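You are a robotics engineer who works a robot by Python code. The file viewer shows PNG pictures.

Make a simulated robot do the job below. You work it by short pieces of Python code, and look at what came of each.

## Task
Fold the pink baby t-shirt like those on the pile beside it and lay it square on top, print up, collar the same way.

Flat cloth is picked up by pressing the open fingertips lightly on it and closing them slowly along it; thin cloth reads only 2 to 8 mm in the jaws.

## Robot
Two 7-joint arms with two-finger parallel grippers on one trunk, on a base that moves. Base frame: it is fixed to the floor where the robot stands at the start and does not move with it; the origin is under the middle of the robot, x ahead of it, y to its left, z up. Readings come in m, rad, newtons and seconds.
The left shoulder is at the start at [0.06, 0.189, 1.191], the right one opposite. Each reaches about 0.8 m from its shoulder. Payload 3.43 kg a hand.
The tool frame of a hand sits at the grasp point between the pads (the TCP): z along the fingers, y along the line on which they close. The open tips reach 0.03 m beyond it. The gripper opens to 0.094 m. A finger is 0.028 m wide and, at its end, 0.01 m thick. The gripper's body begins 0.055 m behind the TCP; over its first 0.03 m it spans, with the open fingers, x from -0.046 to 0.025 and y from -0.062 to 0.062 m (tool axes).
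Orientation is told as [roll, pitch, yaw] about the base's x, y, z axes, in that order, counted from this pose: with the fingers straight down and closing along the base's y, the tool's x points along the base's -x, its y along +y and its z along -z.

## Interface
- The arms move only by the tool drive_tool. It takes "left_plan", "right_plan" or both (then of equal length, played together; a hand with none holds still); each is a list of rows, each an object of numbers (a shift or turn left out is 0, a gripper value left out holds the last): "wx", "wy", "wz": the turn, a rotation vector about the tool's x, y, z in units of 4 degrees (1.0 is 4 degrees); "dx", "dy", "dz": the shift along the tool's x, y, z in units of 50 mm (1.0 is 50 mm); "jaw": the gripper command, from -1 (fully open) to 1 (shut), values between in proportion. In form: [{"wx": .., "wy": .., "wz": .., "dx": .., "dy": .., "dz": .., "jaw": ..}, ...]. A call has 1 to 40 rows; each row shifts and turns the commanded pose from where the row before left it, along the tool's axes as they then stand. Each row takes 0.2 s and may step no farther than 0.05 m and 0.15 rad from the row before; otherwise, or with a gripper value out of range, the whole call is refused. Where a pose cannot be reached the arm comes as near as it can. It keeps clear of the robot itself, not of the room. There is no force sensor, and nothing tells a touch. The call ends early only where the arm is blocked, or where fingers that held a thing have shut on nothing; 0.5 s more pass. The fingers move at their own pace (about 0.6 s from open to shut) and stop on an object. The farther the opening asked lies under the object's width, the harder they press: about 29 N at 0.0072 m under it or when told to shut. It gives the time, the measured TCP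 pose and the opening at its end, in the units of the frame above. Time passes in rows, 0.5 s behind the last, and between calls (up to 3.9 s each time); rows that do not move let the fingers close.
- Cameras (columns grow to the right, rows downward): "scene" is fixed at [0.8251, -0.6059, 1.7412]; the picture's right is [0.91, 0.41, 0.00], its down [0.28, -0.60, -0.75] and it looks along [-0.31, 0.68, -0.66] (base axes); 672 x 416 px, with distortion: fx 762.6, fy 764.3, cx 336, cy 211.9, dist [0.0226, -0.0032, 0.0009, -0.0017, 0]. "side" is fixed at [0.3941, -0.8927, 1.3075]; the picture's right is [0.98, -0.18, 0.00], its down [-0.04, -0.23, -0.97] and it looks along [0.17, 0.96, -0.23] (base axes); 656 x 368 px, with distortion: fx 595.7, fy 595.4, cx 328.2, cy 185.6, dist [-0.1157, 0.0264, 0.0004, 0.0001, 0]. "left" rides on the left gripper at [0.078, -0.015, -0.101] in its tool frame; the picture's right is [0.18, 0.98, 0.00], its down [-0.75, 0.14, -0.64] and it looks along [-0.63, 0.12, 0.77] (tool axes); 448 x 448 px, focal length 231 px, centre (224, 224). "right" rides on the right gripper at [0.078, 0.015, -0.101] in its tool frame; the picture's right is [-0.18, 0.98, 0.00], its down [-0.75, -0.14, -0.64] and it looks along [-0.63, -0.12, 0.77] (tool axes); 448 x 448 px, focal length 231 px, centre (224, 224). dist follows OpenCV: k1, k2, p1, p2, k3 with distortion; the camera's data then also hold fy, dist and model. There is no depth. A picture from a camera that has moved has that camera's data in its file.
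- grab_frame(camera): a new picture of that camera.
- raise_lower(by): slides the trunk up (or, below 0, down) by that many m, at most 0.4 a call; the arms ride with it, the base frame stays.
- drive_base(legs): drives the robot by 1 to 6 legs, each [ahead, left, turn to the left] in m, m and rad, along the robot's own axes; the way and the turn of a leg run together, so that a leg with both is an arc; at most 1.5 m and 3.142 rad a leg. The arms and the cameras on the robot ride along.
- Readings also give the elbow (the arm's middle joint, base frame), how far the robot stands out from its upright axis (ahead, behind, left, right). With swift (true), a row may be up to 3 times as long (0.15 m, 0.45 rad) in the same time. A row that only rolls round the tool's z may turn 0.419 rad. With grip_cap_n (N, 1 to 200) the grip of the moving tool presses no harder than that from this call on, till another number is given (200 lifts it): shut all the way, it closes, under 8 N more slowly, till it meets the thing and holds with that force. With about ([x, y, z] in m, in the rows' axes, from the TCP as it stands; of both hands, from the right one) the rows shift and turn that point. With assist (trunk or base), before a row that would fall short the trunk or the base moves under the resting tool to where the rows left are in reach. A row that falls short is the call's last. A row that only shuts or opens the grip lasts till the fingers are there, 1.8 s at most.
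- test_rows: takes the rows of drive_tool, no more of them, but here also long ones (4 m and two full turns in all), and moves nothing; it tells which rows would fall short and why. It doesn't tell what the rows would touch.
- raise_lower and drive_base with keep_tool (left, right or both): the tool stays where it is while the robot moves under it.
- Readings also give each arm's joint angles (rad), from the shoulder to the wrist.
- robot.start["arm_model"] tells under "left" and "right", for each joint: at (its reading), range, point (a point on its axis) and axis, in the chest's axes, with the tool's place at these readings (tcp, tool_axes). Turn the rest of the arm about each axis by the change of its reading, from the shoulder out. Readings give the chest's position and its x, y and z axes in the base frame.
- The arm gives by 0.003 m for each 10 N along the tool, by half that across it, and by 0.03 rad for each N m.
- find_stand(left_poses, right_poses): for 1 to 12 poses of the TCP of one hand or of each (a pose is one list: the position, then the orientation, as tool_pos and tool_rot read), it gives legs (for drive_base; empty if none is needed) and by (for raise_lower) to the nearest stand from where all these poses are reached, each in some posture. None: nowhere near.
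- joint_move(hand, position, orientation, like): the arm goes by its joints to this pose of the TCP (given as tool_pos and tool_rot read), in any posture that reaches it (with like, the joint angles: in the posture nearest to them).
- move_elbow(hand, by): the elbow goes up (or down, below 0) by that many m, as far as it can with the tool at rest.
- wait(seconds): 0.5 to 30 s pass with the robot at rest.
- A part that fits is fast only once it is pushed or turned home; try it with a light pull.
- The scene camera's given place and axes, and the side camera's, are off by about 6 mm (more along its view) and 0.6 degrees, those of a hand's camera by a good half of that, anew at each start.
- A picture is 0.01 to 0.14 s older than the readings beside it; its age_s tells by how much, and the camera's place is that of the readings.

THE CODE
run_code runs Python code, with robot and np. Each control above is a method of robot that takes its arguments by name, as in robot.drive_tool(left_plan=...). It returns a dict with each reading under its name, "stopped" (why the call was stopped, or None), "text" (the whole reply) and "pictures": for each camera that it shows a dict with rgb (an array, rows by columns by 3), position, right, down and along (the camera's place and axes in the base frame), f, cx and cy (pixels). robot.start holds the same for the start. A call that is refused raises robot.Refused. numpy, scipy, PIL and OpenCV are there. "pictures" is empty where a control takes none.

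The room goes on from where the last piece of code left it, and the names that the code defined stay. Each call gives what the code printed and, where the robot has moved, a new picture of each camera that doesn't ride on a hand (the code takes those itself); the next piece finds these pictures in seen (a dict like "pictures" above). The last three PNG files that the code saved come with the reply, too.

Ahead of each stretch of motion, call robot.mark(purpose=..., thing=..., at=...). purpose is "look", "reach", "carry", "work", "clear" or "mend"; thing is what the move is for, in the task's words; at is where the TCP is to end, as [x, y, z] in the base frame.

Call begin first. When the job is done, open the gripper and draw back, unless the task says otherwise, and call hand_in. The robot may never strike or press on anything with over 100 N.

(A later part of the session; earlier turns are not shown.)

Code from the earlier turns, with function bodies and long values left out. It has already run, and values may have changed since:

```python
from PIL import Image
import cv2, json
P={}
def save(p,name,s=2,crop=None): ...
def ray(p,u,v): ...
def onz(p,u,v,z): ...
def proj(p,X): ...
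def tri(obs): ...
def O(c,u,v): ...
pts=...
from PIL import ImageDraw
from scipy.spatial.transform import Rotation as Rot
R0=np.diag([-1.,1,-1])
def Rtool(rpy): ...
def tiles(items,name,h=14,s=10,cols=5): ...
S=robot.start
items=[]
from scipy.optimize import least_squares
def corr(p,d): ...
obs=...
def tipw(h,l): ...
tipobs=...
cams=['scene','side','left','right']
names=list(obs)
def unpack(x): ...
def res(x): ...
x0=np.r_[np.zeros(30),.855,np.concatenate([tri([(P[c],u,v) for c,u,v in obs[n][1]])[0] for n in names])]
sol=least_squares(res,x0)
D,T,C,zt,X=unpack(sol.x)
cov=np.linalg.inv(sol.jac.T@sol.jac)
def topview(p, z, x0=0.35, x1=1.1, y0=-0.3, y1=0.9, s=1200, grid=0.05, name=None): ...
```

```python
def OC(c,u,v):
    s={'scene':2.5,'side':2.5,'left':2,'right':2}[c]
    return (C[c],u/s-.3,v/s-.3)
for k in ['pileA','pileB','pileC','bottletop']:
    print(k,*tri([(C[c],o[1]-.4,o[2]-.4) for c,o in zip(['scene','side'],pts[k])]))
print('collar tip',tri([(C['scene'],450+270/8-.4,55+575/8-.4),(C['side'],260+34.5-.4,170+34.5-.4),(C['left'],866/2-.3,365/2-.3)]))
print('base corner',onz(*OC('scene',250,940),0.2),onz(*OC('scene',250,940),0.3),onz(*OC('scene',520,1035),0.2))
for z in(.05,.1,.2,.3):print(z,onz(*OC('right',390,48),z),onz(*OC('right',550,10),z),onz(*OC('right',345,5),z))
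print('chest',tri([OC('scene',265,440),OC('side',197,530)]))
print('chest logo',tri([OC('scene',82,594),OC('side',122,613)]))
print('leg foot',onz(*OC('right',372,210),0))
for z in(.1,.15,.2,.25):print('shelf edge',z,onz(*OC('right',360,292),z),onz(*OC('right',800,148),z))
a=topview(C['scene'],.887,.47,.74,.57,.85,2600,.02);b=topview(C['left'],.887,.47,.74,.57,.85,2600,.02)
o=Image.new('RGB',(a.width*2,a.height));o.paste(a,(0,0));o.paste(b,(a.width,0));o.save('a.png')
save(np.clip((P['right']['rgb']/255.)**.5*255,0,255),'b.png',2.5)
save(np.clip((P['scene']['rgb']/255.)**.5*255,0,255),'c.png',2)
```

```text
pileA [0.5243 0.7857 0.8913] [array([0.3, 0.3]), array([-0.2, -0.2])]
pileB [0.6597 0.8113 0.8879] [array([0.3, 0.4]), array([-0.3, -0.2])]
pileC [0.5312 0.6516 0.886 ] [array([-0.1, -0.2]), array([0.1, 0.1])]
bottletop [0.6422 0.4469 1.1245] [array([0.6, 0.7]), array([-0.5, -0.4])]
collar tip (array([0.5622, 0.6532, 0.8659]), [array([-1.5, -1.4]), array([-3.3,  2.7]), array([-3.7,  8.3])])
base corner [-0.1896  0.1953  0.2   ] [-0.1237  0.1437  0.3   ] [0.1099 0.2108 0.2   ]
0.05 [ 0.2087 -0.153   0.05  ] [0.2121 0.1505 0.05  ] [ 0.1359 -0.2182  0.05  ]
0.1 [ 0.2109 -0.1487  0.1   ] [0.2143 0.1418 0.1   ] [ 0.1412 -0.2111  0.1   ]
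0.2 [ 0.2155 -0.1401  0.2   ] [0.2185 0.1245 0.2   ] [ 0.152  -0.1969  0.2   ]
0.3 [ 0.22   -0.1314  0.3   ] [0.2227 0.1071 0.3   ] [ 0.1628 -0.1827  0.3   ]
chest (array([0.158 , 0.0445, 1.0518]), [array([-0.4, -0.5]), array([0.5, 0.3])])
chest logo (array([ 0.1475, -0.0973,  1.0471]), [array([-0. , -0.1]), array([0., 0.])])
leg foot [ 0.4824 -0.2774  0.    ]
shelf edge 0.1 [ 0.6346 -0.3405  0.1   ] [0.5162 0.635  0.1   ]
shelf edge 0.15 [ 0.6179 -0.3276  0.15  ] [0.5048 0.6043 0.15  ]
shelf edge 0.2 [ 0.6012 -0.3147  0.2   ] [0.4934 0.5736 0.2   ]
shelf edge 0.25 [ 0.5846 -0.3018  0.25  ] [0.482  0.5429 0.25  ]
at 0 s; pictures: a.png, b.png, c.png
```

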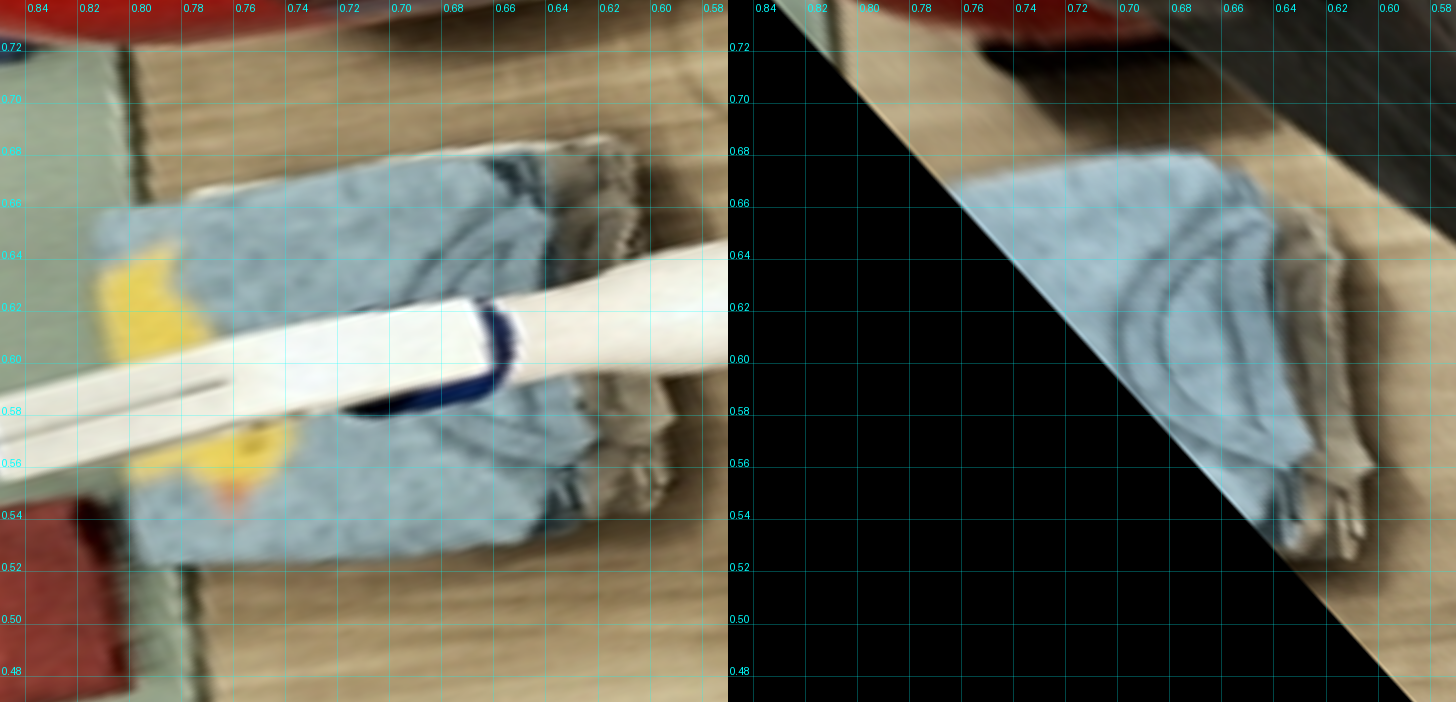

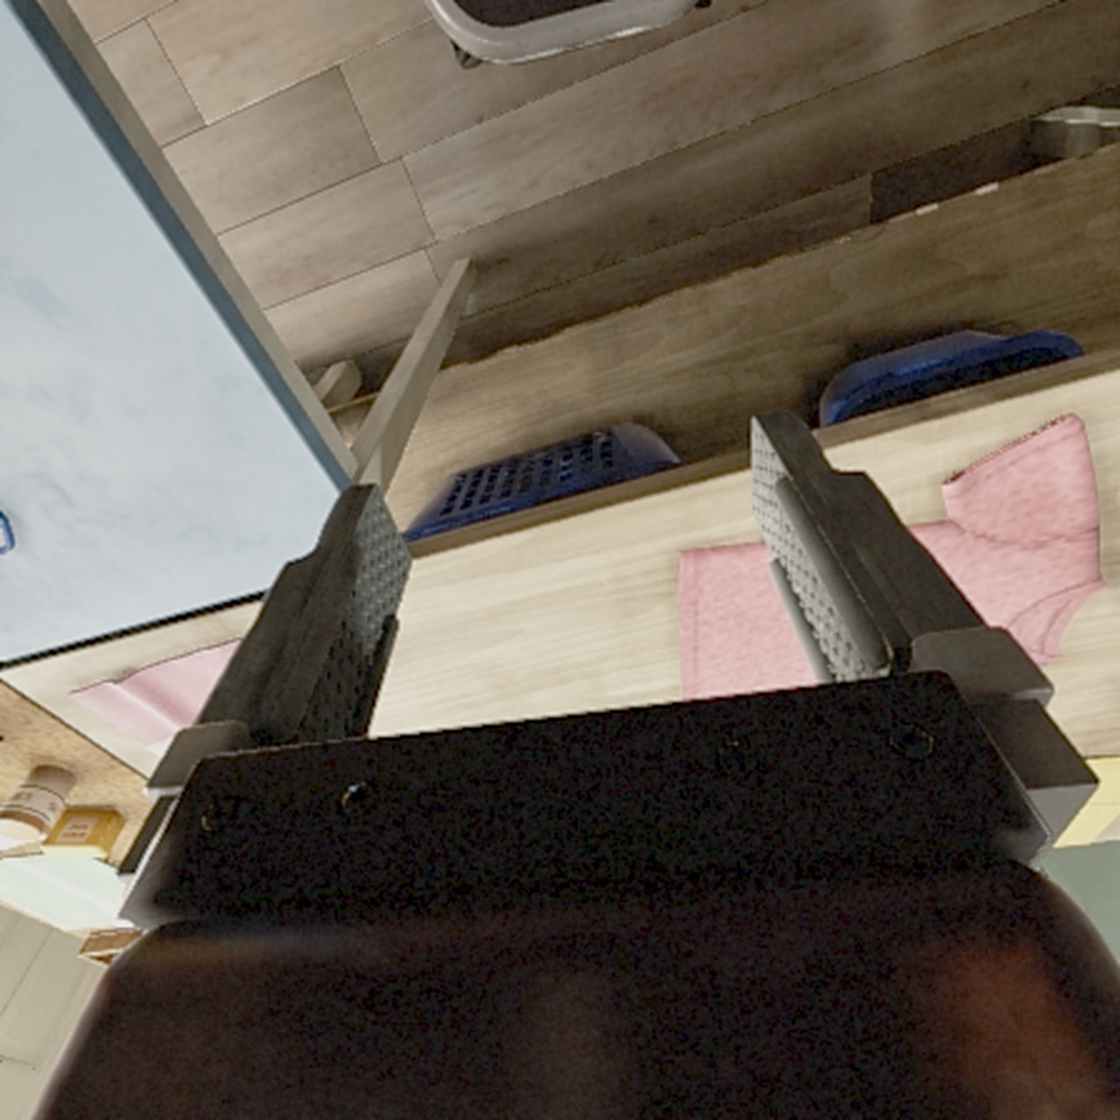

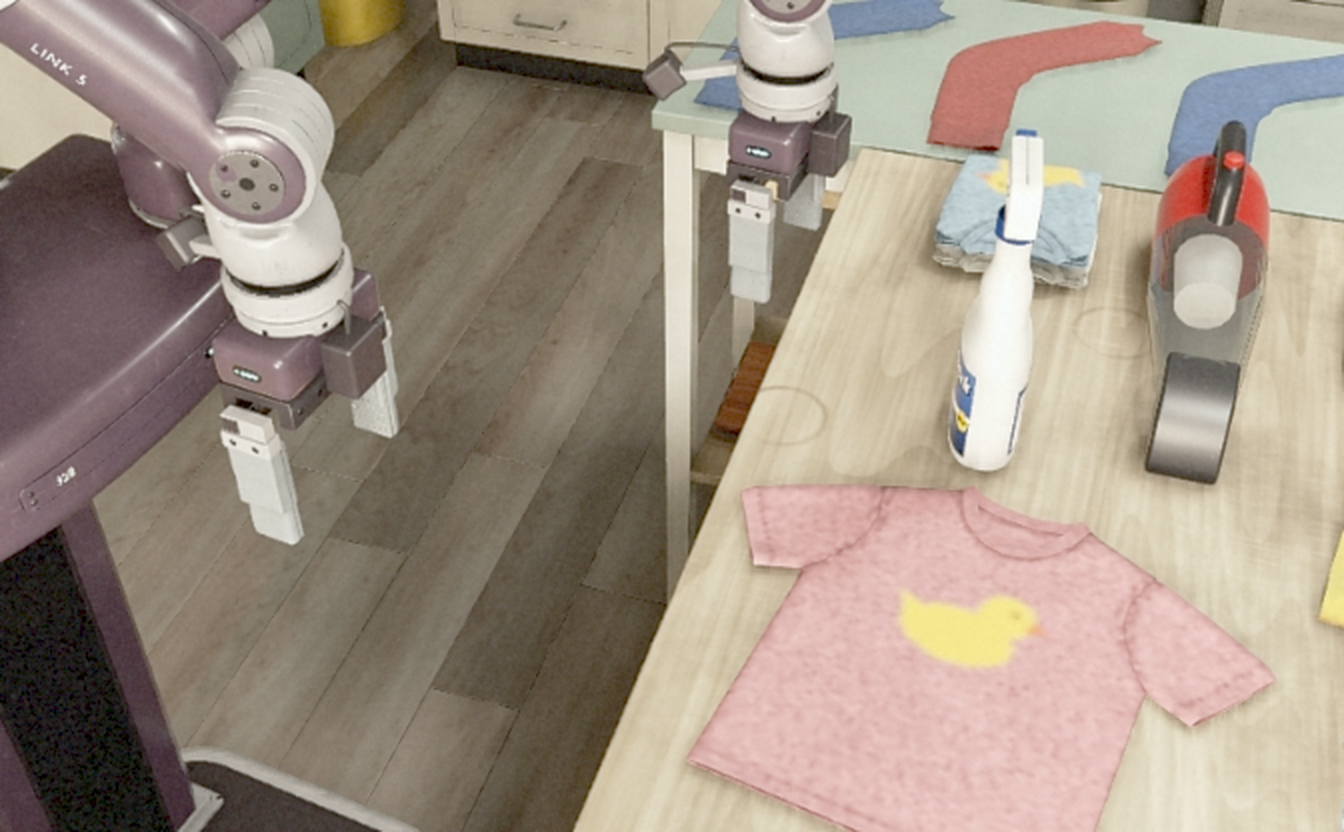

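```python
AM=S['arm_model']
def fk(h,q,all_=False):
    m=AM[h]; R=np.eye(3);t=np.zeros(3);ps=[];ax=[]
    for i in range(7):
        p=np.array(m['point'][i]);a=np.array(m['axis'][i]);a/=np.linalg.norm(a)
        ps.append(R@p+t);ax.append(R@a)
        Ri=Rot.from_rotvec(a*(q[i]-m['at'][i])).as_matrix()
        t=R@(p-Ri@p)+t;R=R@Ri
    X=R@np.array(m['tcp'])+t; Rt=R@np.array(m['tool_axes']).T
    return (X,Rt,np.array(ps),np.array(ax)) if all_ else (X,Rt)
def ik(h,X,R,q0,chest,yaw=0):
    Rc=Rot.from_euler('z',yaw).as_matrix(); Xc=Rc.T@(np.array(X)-chest);Rr=Rc.T@R
    lo,hi=np.array(AM[h]['range']).T
    def f(q):
        x,r=fk(h,q); return np.r_[(x-Xc)*100,Rot.from_matrix(r@Rr.T).as_rotvec()*20,(q-q0)*.03]
    s=least_squares(f,np.clip(q0,lo+1e-3,hi-1e-3),bounds=(lo,hi),max_nfev=60)
    return s.x,np.linalg.norm(s.fun[:3])/100,np.linalg.norm(s.fun[3:6])/20
def RT(yaw,tilt=0,tdir=0):
    # yaw about z (deg); then the fingers lean by tilt (deg) so as to point toward heading tdir (deg)
    a=np.array([np.sin(np.radians(tdir)),-np.cos(np.radians(tdir)),0])
    return Rot.from_rotvec(a*np.radians(tilt)).as_matrix()@Rot.from_euler('z',yaw,degrees=True).as_matrix()@R0
def tcp(tip,R): return np.array(tip)-.03*R[:,2]
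print(RT(90,45,0)[:,2])
ZT=0.8534
print('green corner',tri([OC('scene',817,140),OC('side',358,515)]), 'leg',tri([OC('scene',845,165),OC('side',383,535)]))
seq={'left':[((.778,.30,ZT),RT(87.5)),((.84,.28,ZT+.28),RT(87.5,30)),((.545,.28,ZT+.008),RT(87.5,45)),((.81,.19,ZT),RT(87.5)),((.56,.19,ZT+.01),RT(87.5,35))],
'right':[((.765,.0,ZT),RT(87.5)),((.83,-.02,ZT+.28),RT(87.5,30)),((.54,-.02,ZT+.008),RT(87.5,45)),((.73,-.02,ZT),RT(87.5)),((.63,-.02,ZT+.01),RT(87.5,35))]}
for bx,by,bz in[(.17,.1,1.19),(.2,.1,1.19),(.2,.1,1.28),(.22,.1,1.35)]:
    print(bx,by,bz)
    for h in seq:
        q=np.array(AM[h]['at'])
        for tip,R in seq[h]:
            q,e1,e2=ik(h,tcp(tip,R),R,q,np.array([bx,by,bz])); print('  ',h,np.round(q,2),round(e1,3),round(e2,3))
def pose6(X,R): return list(map(float,X))+list(map(float,Rot.from_matrix(R@R0.T).as_euler('xyz')))
r=robot.find_stand(left_poses=[pose6(tcp(t,R),R) for t,R in seq['left']],right_poses=[pose6(tcp(t,R),R) for t,R in seq['right']])
print(r['text'])
```

```text
[ 0.7071  0.     -0.7071]
green corner (array([0.154 , 0.795 , 0.8531]), [array([-0.4, -0.6]), array([0.4, 0.3])]) leg (array([0.1777, 0.8064, 0.8254]), [array([-0. , -0.1]), array([0., 0.])])
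0.17 0.1 1.19
   left [ 0.02  1.4  -0.13  0.99  0.    0.89  1.51] 0.0 0.0
   left [-0.02  0.82 -0.23  1.4  -0.01  0.64  1.55] 0.0 0.0
   left [-0.05  0.67  0.91  2.09  0.04 -1.31  1.56] 0.0 0.0
   left [-0.17  1.54 -0.21  0.79  0.    0.96  1.69] 0.008 0.061
   left [-0.46  0.71  0.56  2.17  0.34 -0.88  1.7 ] 0.0 0.0
   right [-0.17  1.3   0.03  0.94 -0.    0.87 -1.36] 0.0 0.0
   right [-0.14  0.7  -0.02  1.31 -0.12  0.64 -1.31] 0.0 0.0
   right [-0.45  0.56  1.03  1.98  0.34 -1.18 -1.33] 0.0 0.0
   right [-0.14  1.08  0.26  1.08 -0.    0.72 -1.39] 0.0 0.0
   right [-0.26  0.56  0.79  1.81  0.25 -0.63 -1.52] 0.0 0.0
0.2 0.1 1.19
   left [ 0.02  1.27 -0.07  1.21  0.    0.74  1.5 ] 0.0 0.0
   left [-0.02  0.7  -0.19  1.55 -0.02  0.56  1.56] 0.0 0.0
   left [-0.07  0.63  1.04  2.08  0.05 -1.4   1.57] 0.0 0.0
   left [-0.18  1.4  -0.03  0.81  0.    0.96  1.7 ] 0.0 0.0
   left [-0.53  0.57  0.79  2.11  0.38 -0.91  1.74] 0.0 0.0
   right [-0.18  1.16  0.12  1.13 -0.    0.73 -1.35] 0.0 0.0
   right [-0.15  0.57  0.05  1.45 -0.14  0.56 -1.27] 0.0 0.0
   right [-0.54  0.52  1.13  1.99  0.4  -1.23 -1.26] 0.0 0.0
   right [-0.15  0.95  0.38  1.2  -0.    0.62 -1.38] 0.0 0.0
   right [-0.29  0.47  0.9   1.85  0.26 -0.69 -1.49] 0.0 0.0
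0.2 0.1 1.28
   left [ 0.02  1.52 -0.08  1.01  0.    0.69  1.5 ] 0.0 0.0
   left [-0.02  0.79 -0.11  1.62 -0.03  0.31  1.57] 0.0 0.0
   left [-0.07  1.1   0.9   1.86  0.05 -1.5   1.57] 0.0 0.0
   left [-0.18  1.78 -0.21  0.6   0.    0.96  1.7 ] 0.002 0.01
   left [-0.53  1.    0.7   1.92  0.34 -1.04  1.8 ] 0.0 0.0
   right [-0.18  1.43  0.08  0.95 -0.    0.68 -1.35] 0.0 0.0
   right [-0.15  0.67  0.12  1.51 -0.24  0.33 -1.17] 0.0 0.0
   right [-0.54  0.98  1.04  1.73  0.39 -1.33 -1.22] 0.0 0.0
   right [-0.15  1.23  0.3   1.07 -0.    0.53 -1.38] 0.0 0.0
   right [-0.29  0.85  0.88  1.63  0.22 -0.82 -1.45] 0.0 0.0
0.22 0.1 1.35
   left [ 0.02  1.7  -0.08  0.9   0.    0.62  1.5 ] 0.0 0.0
   left [-0.02  0.85 -0.02  1.7  -0.09  0.09  1.63] 0.0 0.0
   left [-0.08  1.44  0.79  1.68  0.06 -1.54  1.59] 0.0 0.0
   left [-0.18  2.02 -0.21  0.36  0.    0.96  1.71] 0.004 0.018
   left [-0.59  1.21  0.79  1.65  0.37 -1.07  1.84] 0.0 0.0
   right [-0.18  1.62  0.06  0.86 -0.    0.61 -1.34] 0.0 0.0
   right [-0.16  0.63  0.41  1.45 -0.53  0.16 -0.87] 0.0 0.0
   right [-0.63  1.22  1.1   1.41  0.45 -1.3  -1.18] 0.0 0.0
   right [-0.15  1.39  0.37  0.92 -0.    0.46 -1.37] 0.0 0.0
   right [-0.31  1.07  0.96  1.38  0.23 -0.87 -1.42] 0.0 0.0
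legs: None
by: None
at 0 s; pictures: scene, side
```

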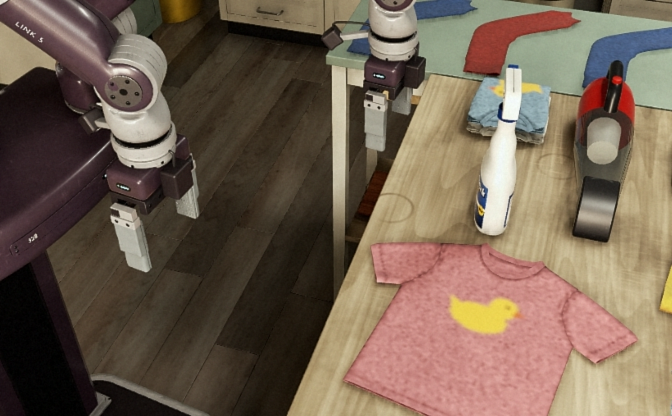

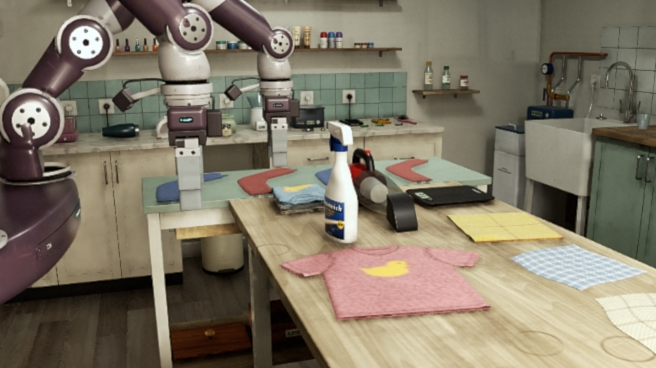

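```python
print('nozzle top',tri([OC('scene',1283,236),OC('side',868,318)]),'trigger',tri([OC('scene',1277,301),OC('side',870,361)]))
save(P['side'],'a.png',8,(310,110,370,180)); save(P['scene'],'b.png',8,(485,55,545,135))
def rows_between(X0,R0_,path):
    rows=[];X=np.array(X0,float);R=R0_
    for X1,R1,j in path:
        d=R.T@(np.array(X1)-X)/.05; w=np.degrees(Rot.from_matrix(R.T@R1).as_rotvec())/4
        row=dict(dx=d[0],dy=d[1],dz=d[2],wx=w[0],wy=w[1],wz=w[2])
        if j is not None: row['jaw']=j
        rows.append({k:float(v) for k,v in row.items()});X=np.array(X1,float);R=R1
    return rows
def cur(h,st): return np.array(st[h+'_tool_pos']),Rtool(st[h+'_tool_rot'])
for bx,xe,tl in[(.2,.58,30),(.2,.56,30),(.2,.58,40),(.2,.60,40)]:
    off=np.array([bx,.07,0]);pl={}
    for h,y,y2 in[('left',.295,.235),('right',.0,-.06)]:
        sq=[((.76,y-.02,ZT+.2),RT(87.5)),((.775,y,ZT),RT(87.5)),((.87,y2,ZT+.28),RT(90,30)),((xe,y2,ZT+.008),RT(90,tl))]
        pl[h+'_plan']=rows_between(*cur(h,S),[(tcp(t,R)-off,R,None) for t,R in sq])
    r=robot.test_rows(**pl);print(bx,xe,tl,r['text'])
```

```text
nozzle top (array([0.6595, 0.3827, 1.1199]), [array([0.7, 1. ]), array([-0.6, -0.5])]) trigger (array([0.6618, 0.3761, 1.0809]), [array([-0.3, -0.4]), array([0.3, 0.2])])
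0.2 0.58 30 left hand would fall short: row 1, 4 (row 1: joint 6 at its end (1 is at the shoulder); short by 0.088 m and 1.187 rad; another posture of the arm reaches the last pose; with assist the robot looks for a place from which the rows are in reach)
right hand would fall short: row 1, 2 (row 1: joint 6 at its end (1 is at the shoulder); short by 0.047 m and 0.314 rad; another posture of the arm reaches the last pose; with assist the robot looks for a place from which the rows are in reach)
0.2 0.56 30 left hand would fall short: row 1, 4 (row 1: joint 6 at its end (1 is at the shoulder); short by 0.088 m and 1.187 rad; another posture of the arm reaches the last pose; with assist the robot looks for a place from which the rows are in reach)
right hand would fall short: row 1, 2 (row 1: joint 6 at its end (1 is at the shoulder); short by 0.047 m and 0.314 rad; another posture of the arm reaches the last pose; with assist the robot looks for a place from which the rows are in reach)
0.2 0.58 40 left hand would fall short: row 1, 4 (row 1: joint 6 at its end (1 is at the shoulder); short by 0.088 m and 1.187 rad; another posture of the arm reaches the last pose; with assist the robot looks for a place from which the rows are in reach)
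right hand would fall short: row 1, 2 (row 1: joint 6 at its end (1 is at the shoulder); short by 0.047 m and 0.314 rad; another posture of the arm reaches the last pose; with assist the robot looks for a place from which the rows are in reach)
0.2 0.6 40 left hand would fall short: row 1, 4 (row 1: joint 6 at its end (1 is at the shoulder); short by 0.088 m and 1.187 rad; another posture of the arm reaches the last pose; with assist the robot looks for a place from which the rows are in reach)
right hand would fall short: row 1, 2 (row 1: joint 6 at its end (1 is at the shoulder); short by 0.047 m and 0.314 rad; another posture of the arm reaches the last pose; with assist the robot looks for a place from which the rows are in reach)
at 0 s; pictures: scene, side, a.png, b.png
```

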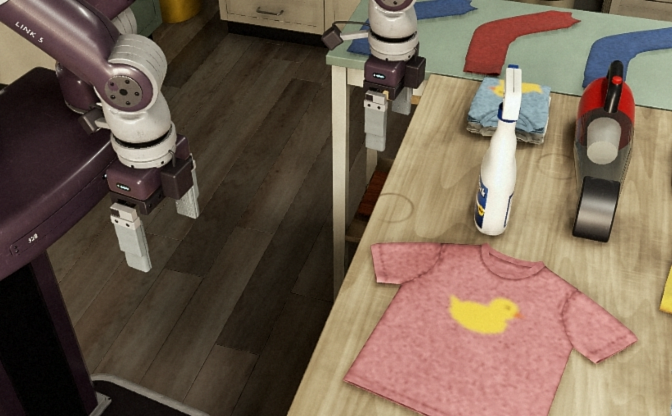

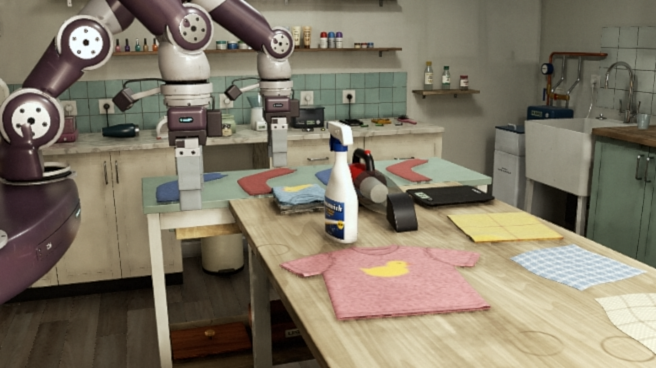

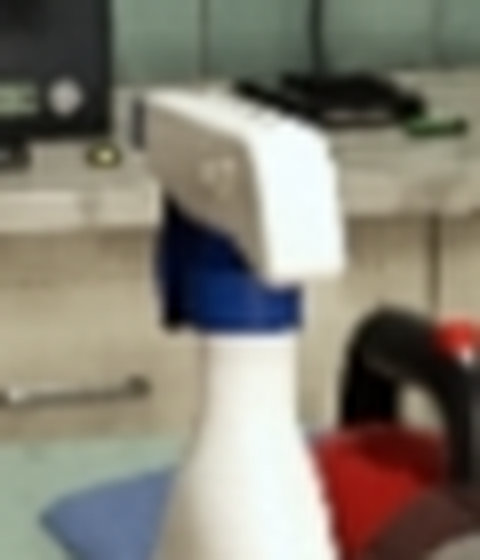

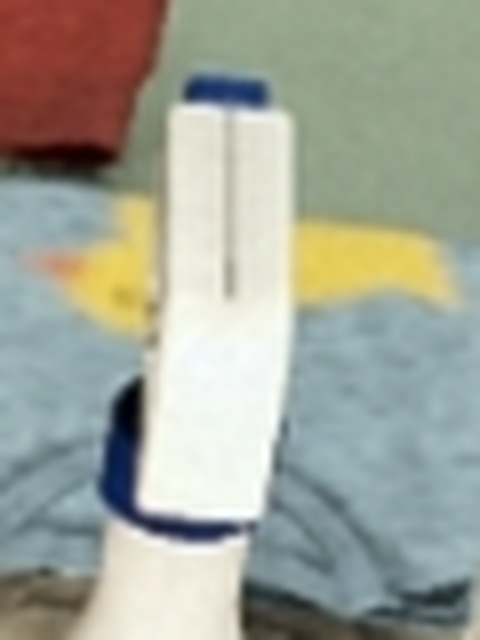

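```python
for bx,xe,tl in[(.21,.58,25),(.21,.58,35),(.21,.60,35),(.21,.62,35)]:
    off=np.array([bx,.08,0]);pl={}
    for h,y,y2 in[('left',.295,.245),('right',.0,-.05)]:
        sq=[((.755,y-.01,ZT+.07),RT(87.5)),((.778,y,ZT),RT(87.5)),((.87,y2,ZT+.28),RT(90,30)),((xe,y2,ZT+.008),RT(90,tl))]
        pl[h+'_plan']=rows_between(*cur(h,S),[(tcp(t,R)-off,R,None) for t,R in sq])
    r=robot.test_rows(**pl);print(bx,xe,tl,r['text'])
```

```text
0.21 0.58 25 left hand would fall short: row 4 (row 4: joint 2, 7 at its end (1 is at the shoulder); short by 0.075 m and 0.017 rad; another posture of the arm reaches the last pose; with assist the robot looks for a place from which the rows are in reach)
0.21 0.58 35 left hand would fall short: row 4 (row 4: joint 2, 7 at its end (1 is at the shoulder); short by 0.146 m and 0.052 rad; another posture of the arm reaches the last pose; with assist the robot looks for a place from which the rows are in reach)
0.21 0.6 35 left hand would fall short: row 4 (row 4: joint 2, 7 at its end (1 is at the shoulder); short by 0.129 m and 0.035 rad; another posture of the arm reaches the last pose; with assist the robot looks for a place from which the rows are in reach)
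0.21 0.62 35 left hand would fall short: row 4 (row 4: joint 2, 3, 7 at its end (1 is at the shoulder); short by 0.106 m and 0.035 rad; another posture of the arm reaches the last pose; with assist the robot looks for a place from which the rows are in reach)
at 0 s; pictures: scene, side
```

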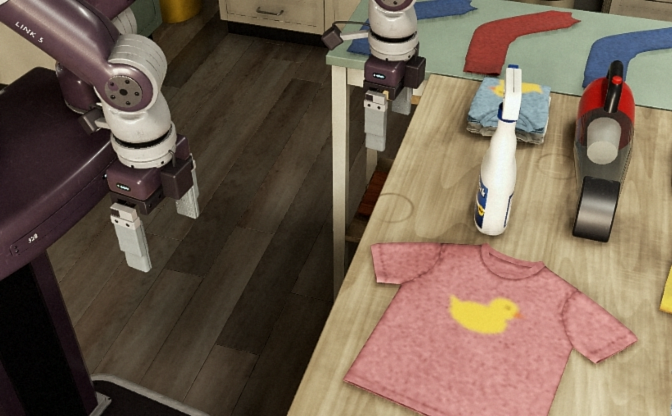

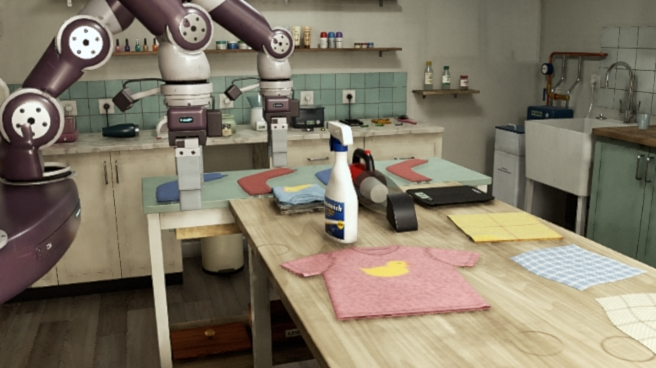

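```python
for bx,by,xe,tl in[(.21,0,.58,25),(.21,0,.58,35),(.21,.03,.58,35),(.21,0,.60,45),(.22,0,.57,30)]:
    off=np.array([bx,by,0]);pl={}
    for h,y,y2 in[('left',.295,.245),('right',.0,-.05)]:
        sq=[((.755,y-.01,ZT+.07),RT(87.5)),((.778 if h=='left' else .765,y,ZT),RT(87.5)),((.87,y2,ZT+.28),RT(90,30)),((xe,y2,ZT+.008),RT(90,tl))]
        pl[h+'_plan']=rows_between(*cur(h,S),[(tcp(t,R)-off,R,None) for t,R in sq])
    r=robot.test_rows(**pl);print(bx,by,xe,tl,r['text'])
print({k:v for k,v in r.items() if k!='pictures'})
print(onz(*OC('right',277,390),.86),onz(*OC('right',10,0),.86),onz(*OC('right',0,530),.86))
```

```text
0.21 0 0.58 25 every row is in reach
0.21 0 0.58 35 every row is in reach
0.21 0.03 0.58 35 left hand would fall short: row 4 (row 4: joint 2, 5 at its end (1 is at the shoulder); short by 0.067 m and 0.035 rad; another posture of the arm reaches the last pose; with assist the robot looks for a place from which the rows are in reach)
0.21 0 0.6 45 every row is in reach
0.22 0 0.57 30 every row is in reach
{'stopped': None, 'text': 'every row is in reach', 'every row is in reach': ''}
[ 0.4537 -0.2462  0.86  ] [ 0.1864 -0.2862  0.86  ] [ 0.5733 -0.6444  0.86  ]
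at 0 s; pictures: scene, side
```

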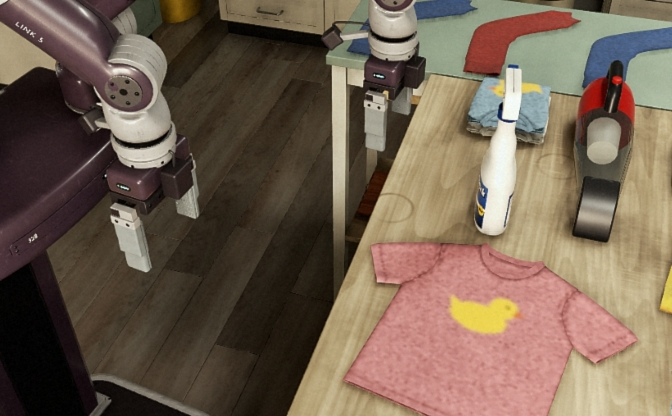

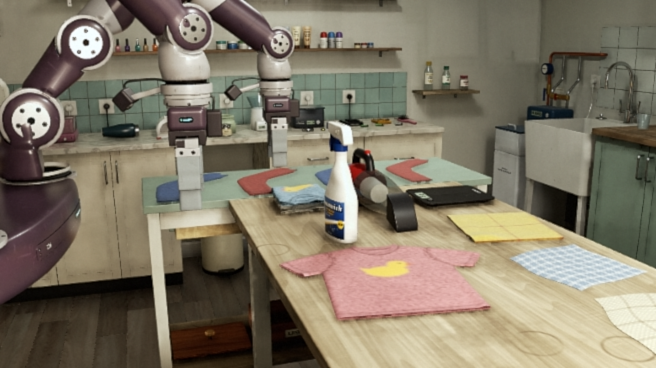

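```python
from scipy.spatial.transform import Slerp
from scipy.interpolate import PchipInterpolator
ST=dict(S); CMD={h:cur(h,S) for h in('left','right')}
def jaw(w): return float(np.clip(1-2*w/.094,-1,1))
def upd(r,show=True):
    global ST
    ST={k:v for k,v in r.items() if k!='pictures'}
    if show:
        print('t',r['clock'],'stopped',r['stopped'],'base',r.get('robot x, y, heading'),'chest',r.get('chest position'))
        for h in('left','right'):
            X,R=cur(h,r);print(' ',h,'tip',X+.03*R[:,2],'err',X-CMD[h][0],'rerr',Rot.from_matrix(R@CMD[h][1].T).as_rotvec(),'w',r[h+'_grip_width'],'q',r[h+'_joint angles'])
def tipof(h): X,R=CMD[h]; return X+.03*R[:,2]
def mkpath(h,keys,ease=True):
    # keys: (rows from the start, tip, R or None, opening or None); smooth path of the fingertips
    ts=[0]+[k[0] for k in keys]; tp=[tipof(h)]+[np.array(k[1],float) for k in keys]
    Rs=[CMD[h][1]]
    for k in keys: Rs.append(Rs[-1] if k[2] is None else k[2])
    n=ts[-1]; t=np.arange(1,n+1,dtype=float); s=t
    if ease:
        v=np.minimum(1,np.minimum(t,n+1-t)/2.5); s=np.cumsum(v)/v.sum()*n
    s=np.clip(s,0,n)
    TP=PchipInterpolator(ts,np.array(tp))(s); RR=Slerp(ts,Rot.from_matrix(np.array(Rs)))(s).as_matrix()
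    out=[]
    for i in range(n):
        j=None
        for a,k in zip(ts[:-1],keys):
            if k[3] is not None and i==a: j=jaw(k[3])
        out.append((tcp(TP[i],RR[i]),RR[i],j))
    return out
def play(paths,test=False,**kw):
    pl={h+'_plan':rows_between(*CMD[h],p) for h,p in paths.items()}
    if test:
        for k,rows in pl.items():
            print(k,len(rows),'max step',round(max(np.linalg.norm([r['dx'],r['dy'],r['dz']])*.05 for r in rows),4),round(max(np.radians(np.linalg.norm([r['wx'],r['wy'],r['wz']])*4) for r in rows),3))
        r=robot.test_rows(**pl);print(r['text']);return r['text'].startswith('every')
    r=robot.drive_tool(**pl,**kw)
    for h,p in paths.items(): CMD[h]=(np.array(p[-1][0]),p[-1][1])
    upd(r)
    if r['stopped']: print(r['text'])
    return r
def resync():
    for h in CMD: CMD[h]=cur(h,ST)
LOG=[]
def handcam(h):
    p=robot.grab_frame(camera=h)['pictures'][h]
    R=cur(h,ST)[1]; Rs=Rtool(S[h+'_tool_rot']); M=R@Rs.T
    q=corr(p,np.r_[M@D[h][:3]+T[h],M@D[h][3:]]); LOG.append((h,dict(ST),p,q)); return q
def fixcam(c): return corr(robot.grab_frame(camera=c)['pictures'][c],D[c])
paths={'left':mkpath('left',[(5,(.50,.29,.99),RT(33),.045),(13,(.545,.275,ZT+.075),RT(87.5),None)]),
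       'right':mkpath('right',[(5,(.43,-.045,1.02),RT(33),.045),(13,(.54,-.01,ZT+.075),RT(87.5),None)])}
if play(paths,test=True):
    robot.mark(purpose='reach',thing='pink baby t-shirt',at=[.778,.295,ZT+.03])
    r=play(paths)
    if not r['stopped']:
        HL0=handcam('left');HR0=handcam('right')
        r=robot.drive_base(legs=[[.21,0,0]]);upd(r,False);resync();upd(r);print(r['text'])
        HL=handcam('left');HR=handcam('right');save(HL,'a.png');save(HR,'b.png')
```

```text
left_plan 13 max step 0.0198 0.136
right_plan 13 max step 0.027 0.136
every row is in reach
t 3.9 stopped None base [0.0032, -0.0027, 0.0] chest [0.0028, 0.0008, 1.1904]
  left tip [0.5439 0.2746 0.9297] err [-0.0011 -0.0005  0.0013] rerr [ 0.005  -0.0002 -0.0052] w 0.0454 q [0.173, 0.972, -0.017, 1.45, -0.009, 0.731, 1.356]
  right tip [ 0.5393 -0.0103  0.9292] err [-0.0008 -0.0004  0.0008] rerr [ 0.0049 -0.0022 -0.0002] w 0.0454 q [-0.356, 0.937, 0.176, 1.204, 0.005, 0.819, -1.175]
t 6.2 stopped None base [0.2091, 0.0024, -0.007] chest [0.2152, 0.0006, 1.1905]
  left tip [0.7563 0.2737 0.9297] err [0. 0. 0.] rerr [0. 0. 0.] w 0.0454 q [0.173, 0.972, -0.017, 1.452, -0.007, 0.731, 1.356]
  right tip [ 0.7509 -0.0114  0.9296] err [0. 0. 0.] rerr [0. 0. 0.] w 0.0454 q [-0.354, 0.934, 0.176, 1.208, 0.005, 0.817, -1.175]
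clock: 6.2
left_tool_pos: [0.7563, 0.2736, 0.9597]
left_tool_rot: [0.0, -0.005, 1.52]
left_grip_width: 0.0454
left_joint angles: [0.173, 0.972, -0.017, 1.452, -0.007, 0.731, 1.356]
left_elbow: [0.549, 0.236, 1.344]
right_tool_pos: [0.7508, -0.0115, 0.9596]
right_tool_rot: [-0.002, -0.005, 1.525]
right_grip_width: 0.0454
right_joint angles: [-0.354, 0.934, 0.176, 1.208, 0.005, 0.817, -1.175]
right_elbow: [0.54, -0.0901, 1.3249]
trunk travel left (down, up): [-0.763, 0.227]
robot x, y, heading: [0.2091, 0.0024, -0.007]
stands out: [0.6, 0.24, 0.32, 0.27]
chest position: [0.2152, 0.0006, 1.1905]
chest axes: [[1.0, -0.0014, -0.0023], [0.0014, 1.0, -0.0008], [0.0023, 0.0008, 1.0]]
at 6 s; pictures: scene, side, a.png, b.png
```

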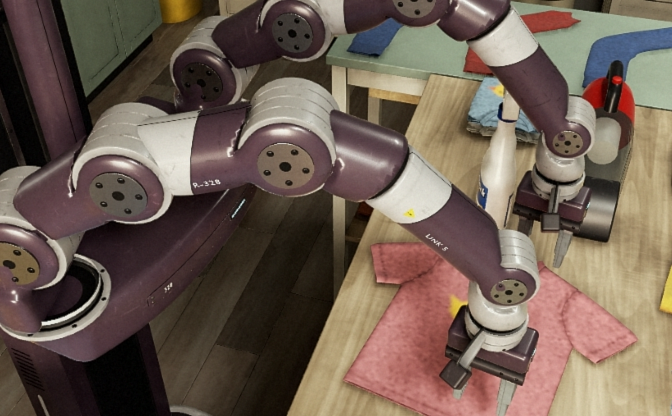

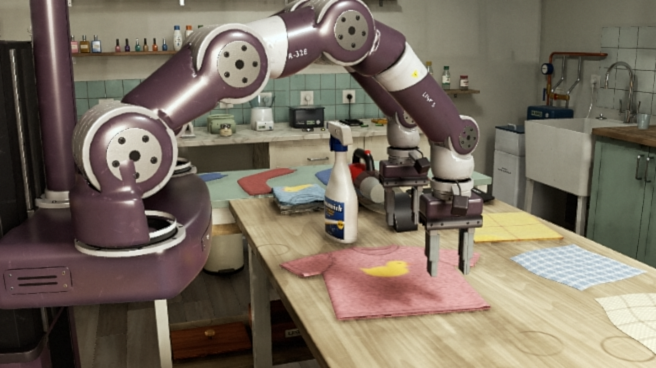

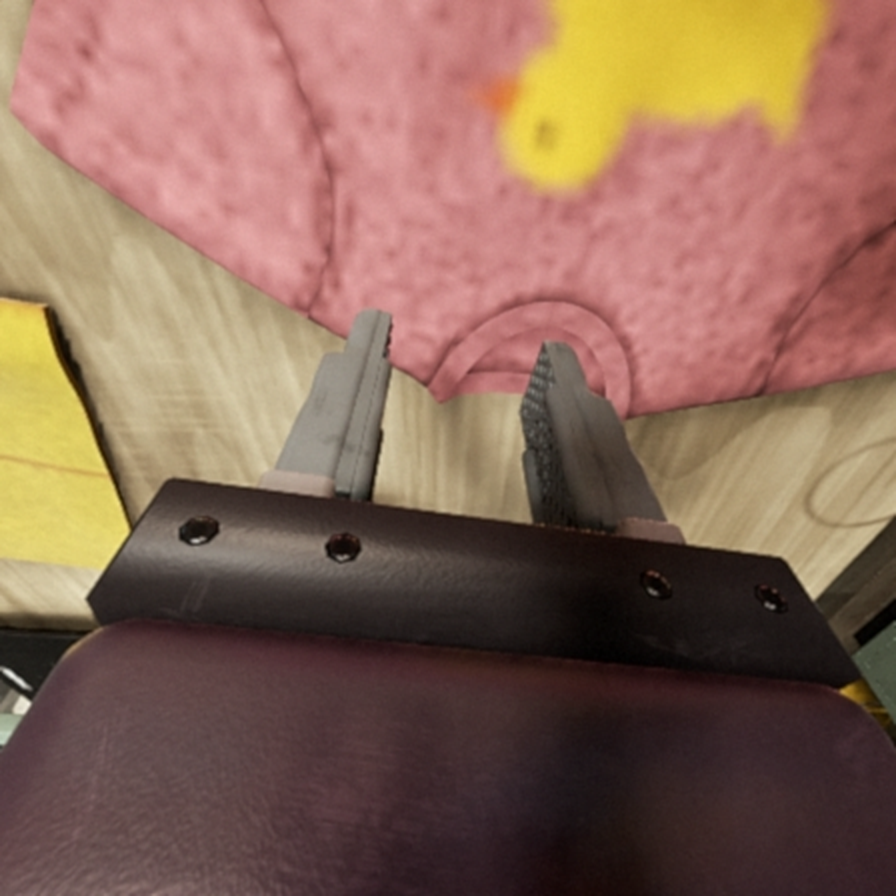

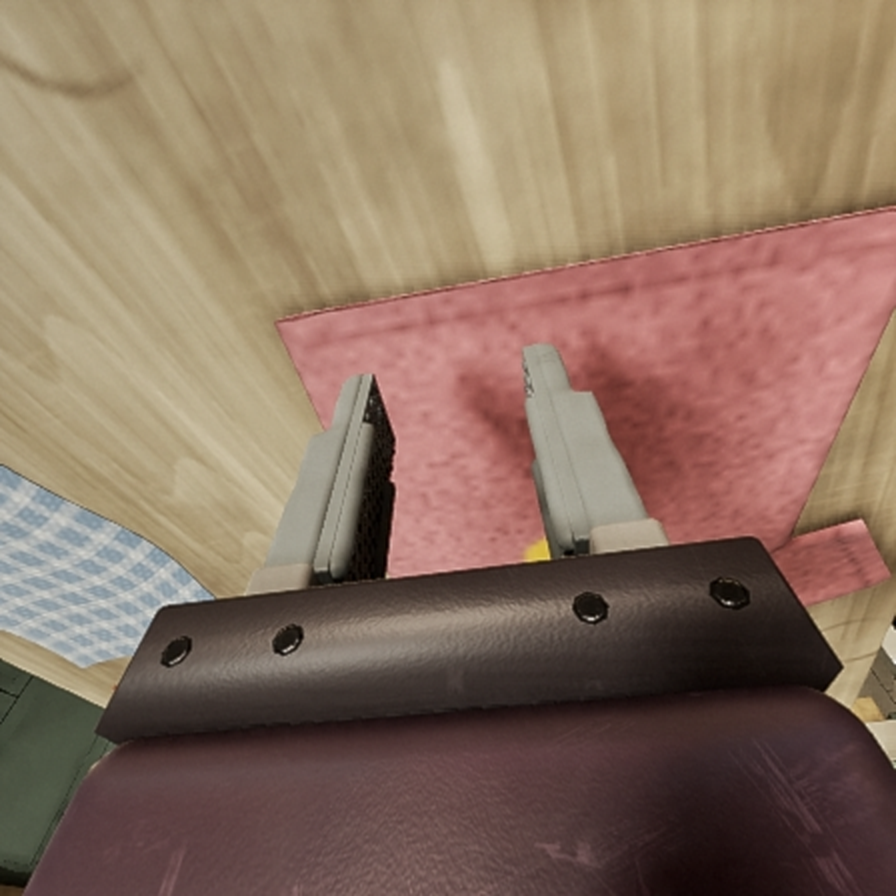

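```python
def pair(ims,name):
    o=Image.new('RGB',(sum(i.width for i in ims),max(i.height for i in ims)));x=0
    for i in ims: o.paste(i,(x,0));x+=i.width
    o.save(name)
def big(p,s=2,crop=None):
    im=Image.fromarray(np.asarray(p['rgb']).astype(np.uint8))
    if crop: im=im.crop(crop)
    return im.resize((int(im.width*s),int(im.height*s)),Image.LANCZOS)
pair([topview(HL0,ZT+.003,.45,.95,.1,.45,1800,.02),topview(HL,ZT+.003,.45,.95,.1,.45,1800,.02)],'a.png')
pair([topview(HR0,ZT+.003,.45,.95,-.12,.23,1800,.02),topview(HR,ZT+.003,.45,.95,-.12,.23,1800,.02)],'b.png')
pair([big(HL0),big(HR0)],'c.png')
```

```text
at 6 s; pictures: a.png, b.png, c.png
```

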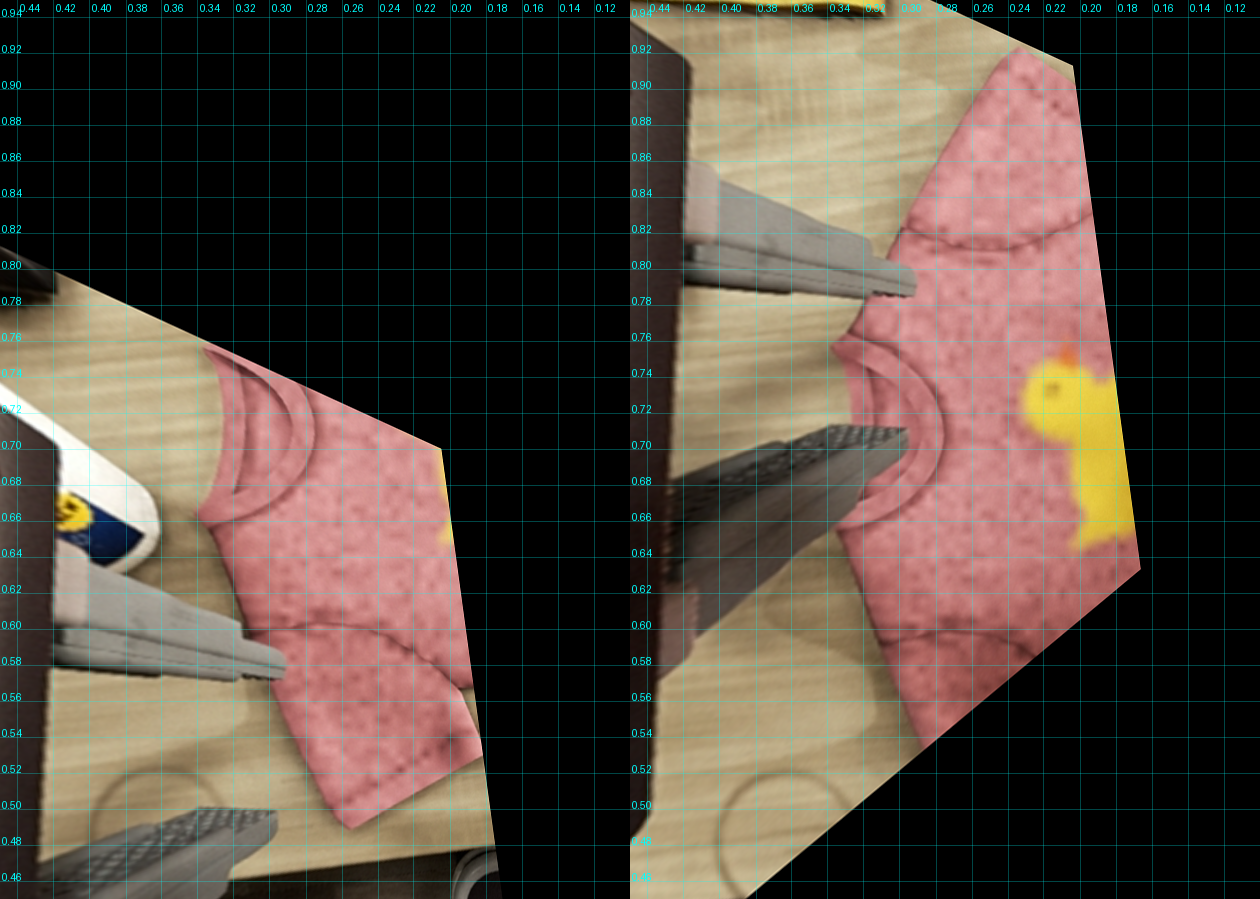

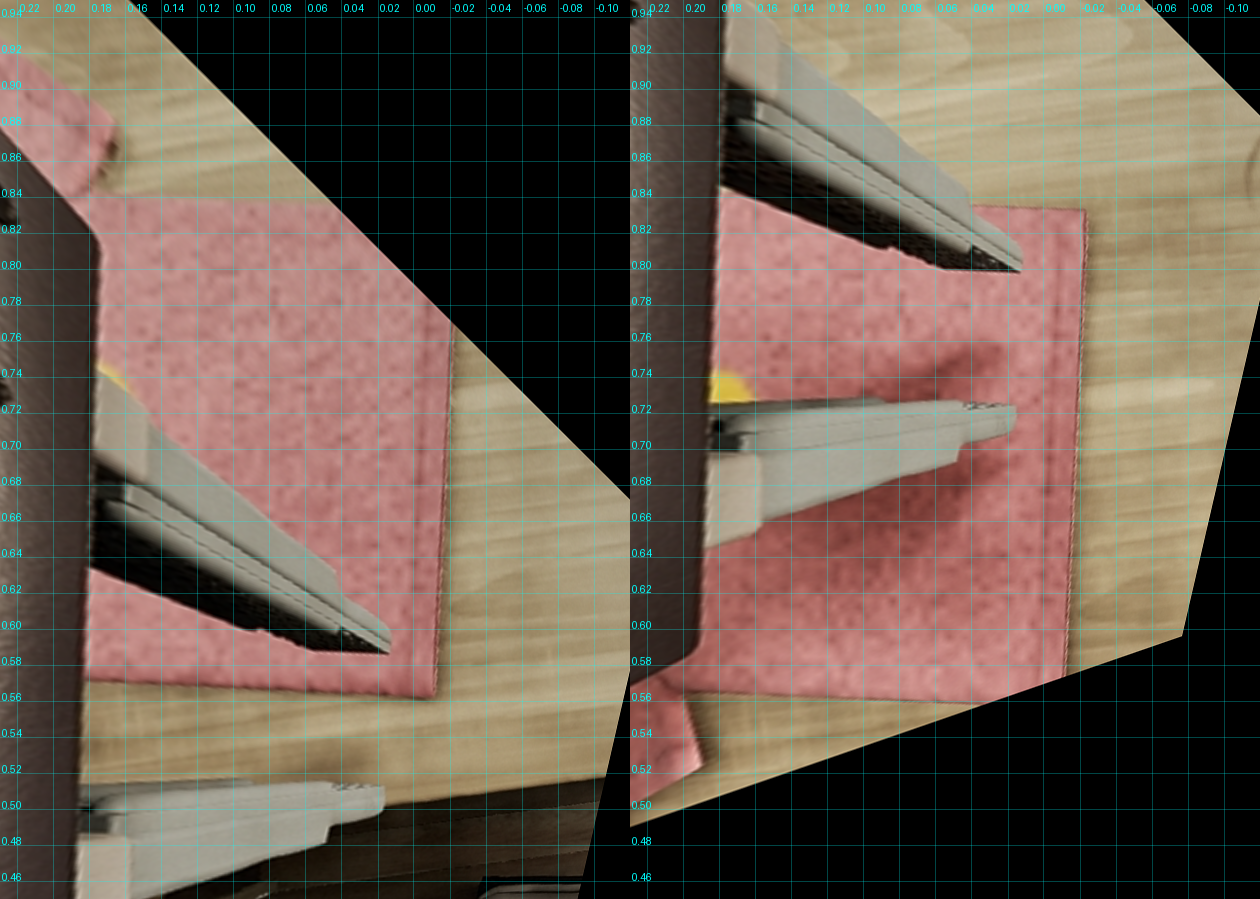

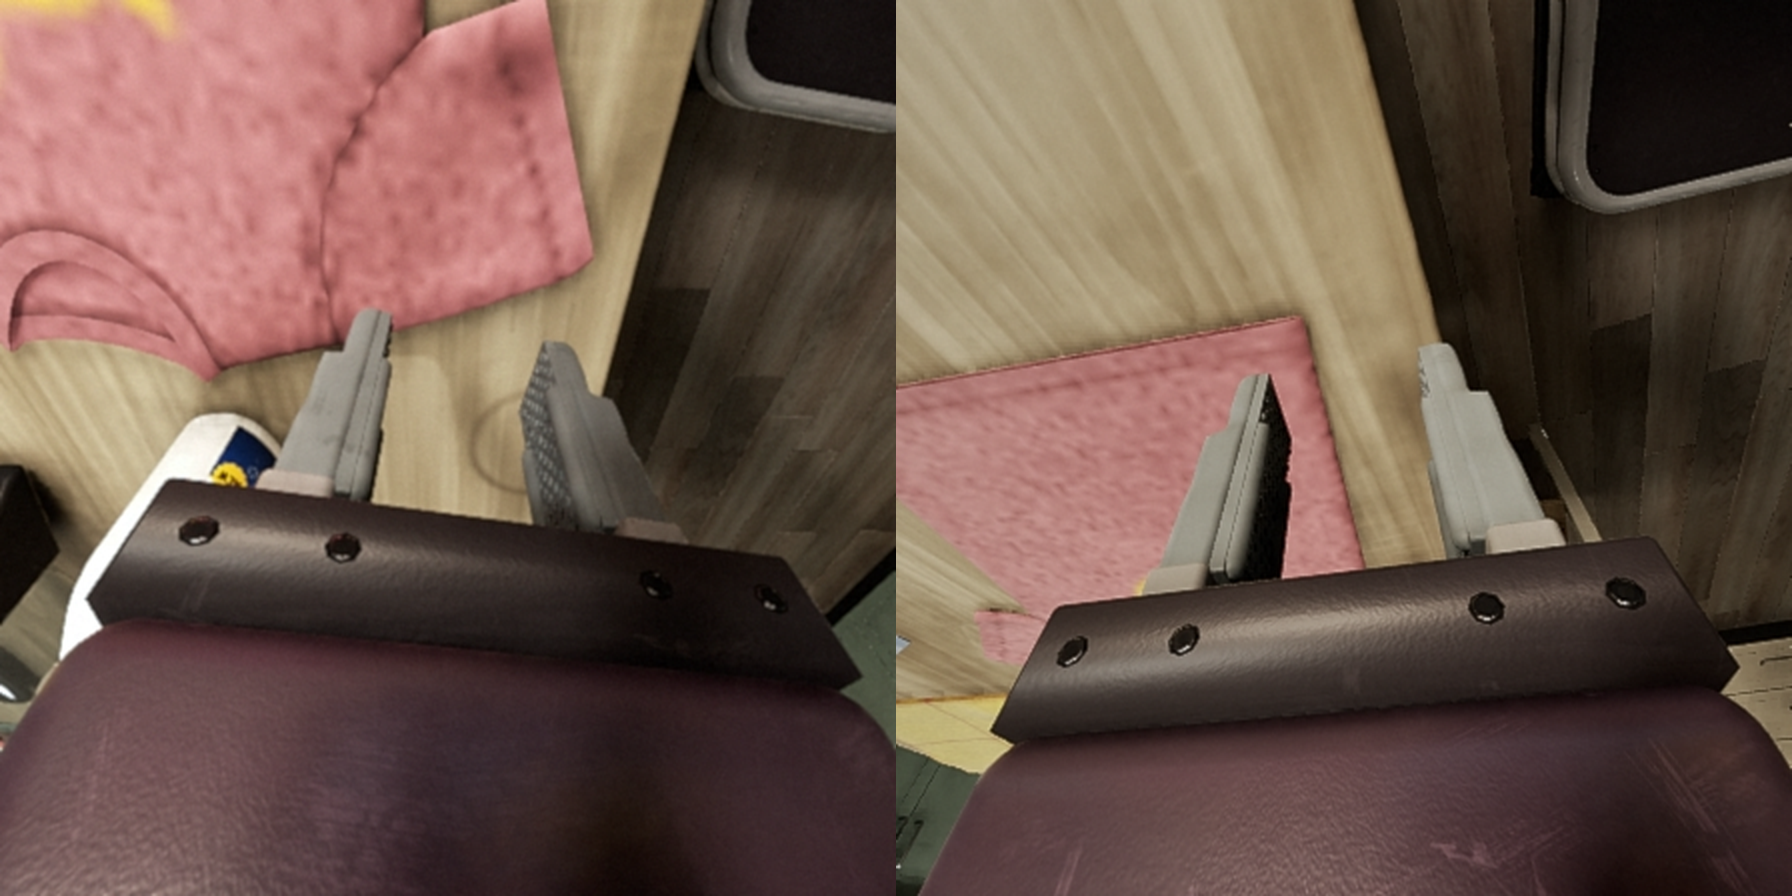

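```python
paths={'left':mkpath('left',[(5,(.781,.293,ZT+.015),RT(87.5),None),(9,(.781,.293,ZT+.000),None,None)]),
       'right':mkpath('right',[(5,(.769,-.004,ZT+.015),RT(87.5),None),(9,(.769,-.004,ZT+.000),None,None)])}
if play(paths,test=True):
    robot.mark(purpose='reach',thing='pink baby t-shirt',at=[.781,.293,ZT+.03])
    r=play(paths)
    HL=handcam('left');HR=handcam('right');pair([big(HL),big(HR)],'a.png')
    save(fixcam('side'),'b.png',5,(350,200,520,330))
```

```text
left_plan 9 max step 0.0191 0.002
right_plan 9 max step 0.0176 0.001
every row is in reach
t 8.7 stopped None base [0.209, 0.0023, -0.007] chest [0.2116, 0.0002, 1.1909]
  left tip [0.7809 0.2931 0.8599] err [0.     0.     0.0065] rerr [0.0032 0.0049 0.0038] w 0.0454 q [0.201, 1.232, -0.03, 1.187, -0.007, 0.756, 1.335]
  right tip [ 0.7702 -0.0037  0.8627] err [0.0014 0.0002 0.0093] rerr [ 0.0023  0.0059 -0.0022] w 0.0451 q [-0.354, 1.19, 0.138, 0.983, 0.005, 0.834, -1.175]
at 9 s; pictures: scene, side, a.png, b.png
```

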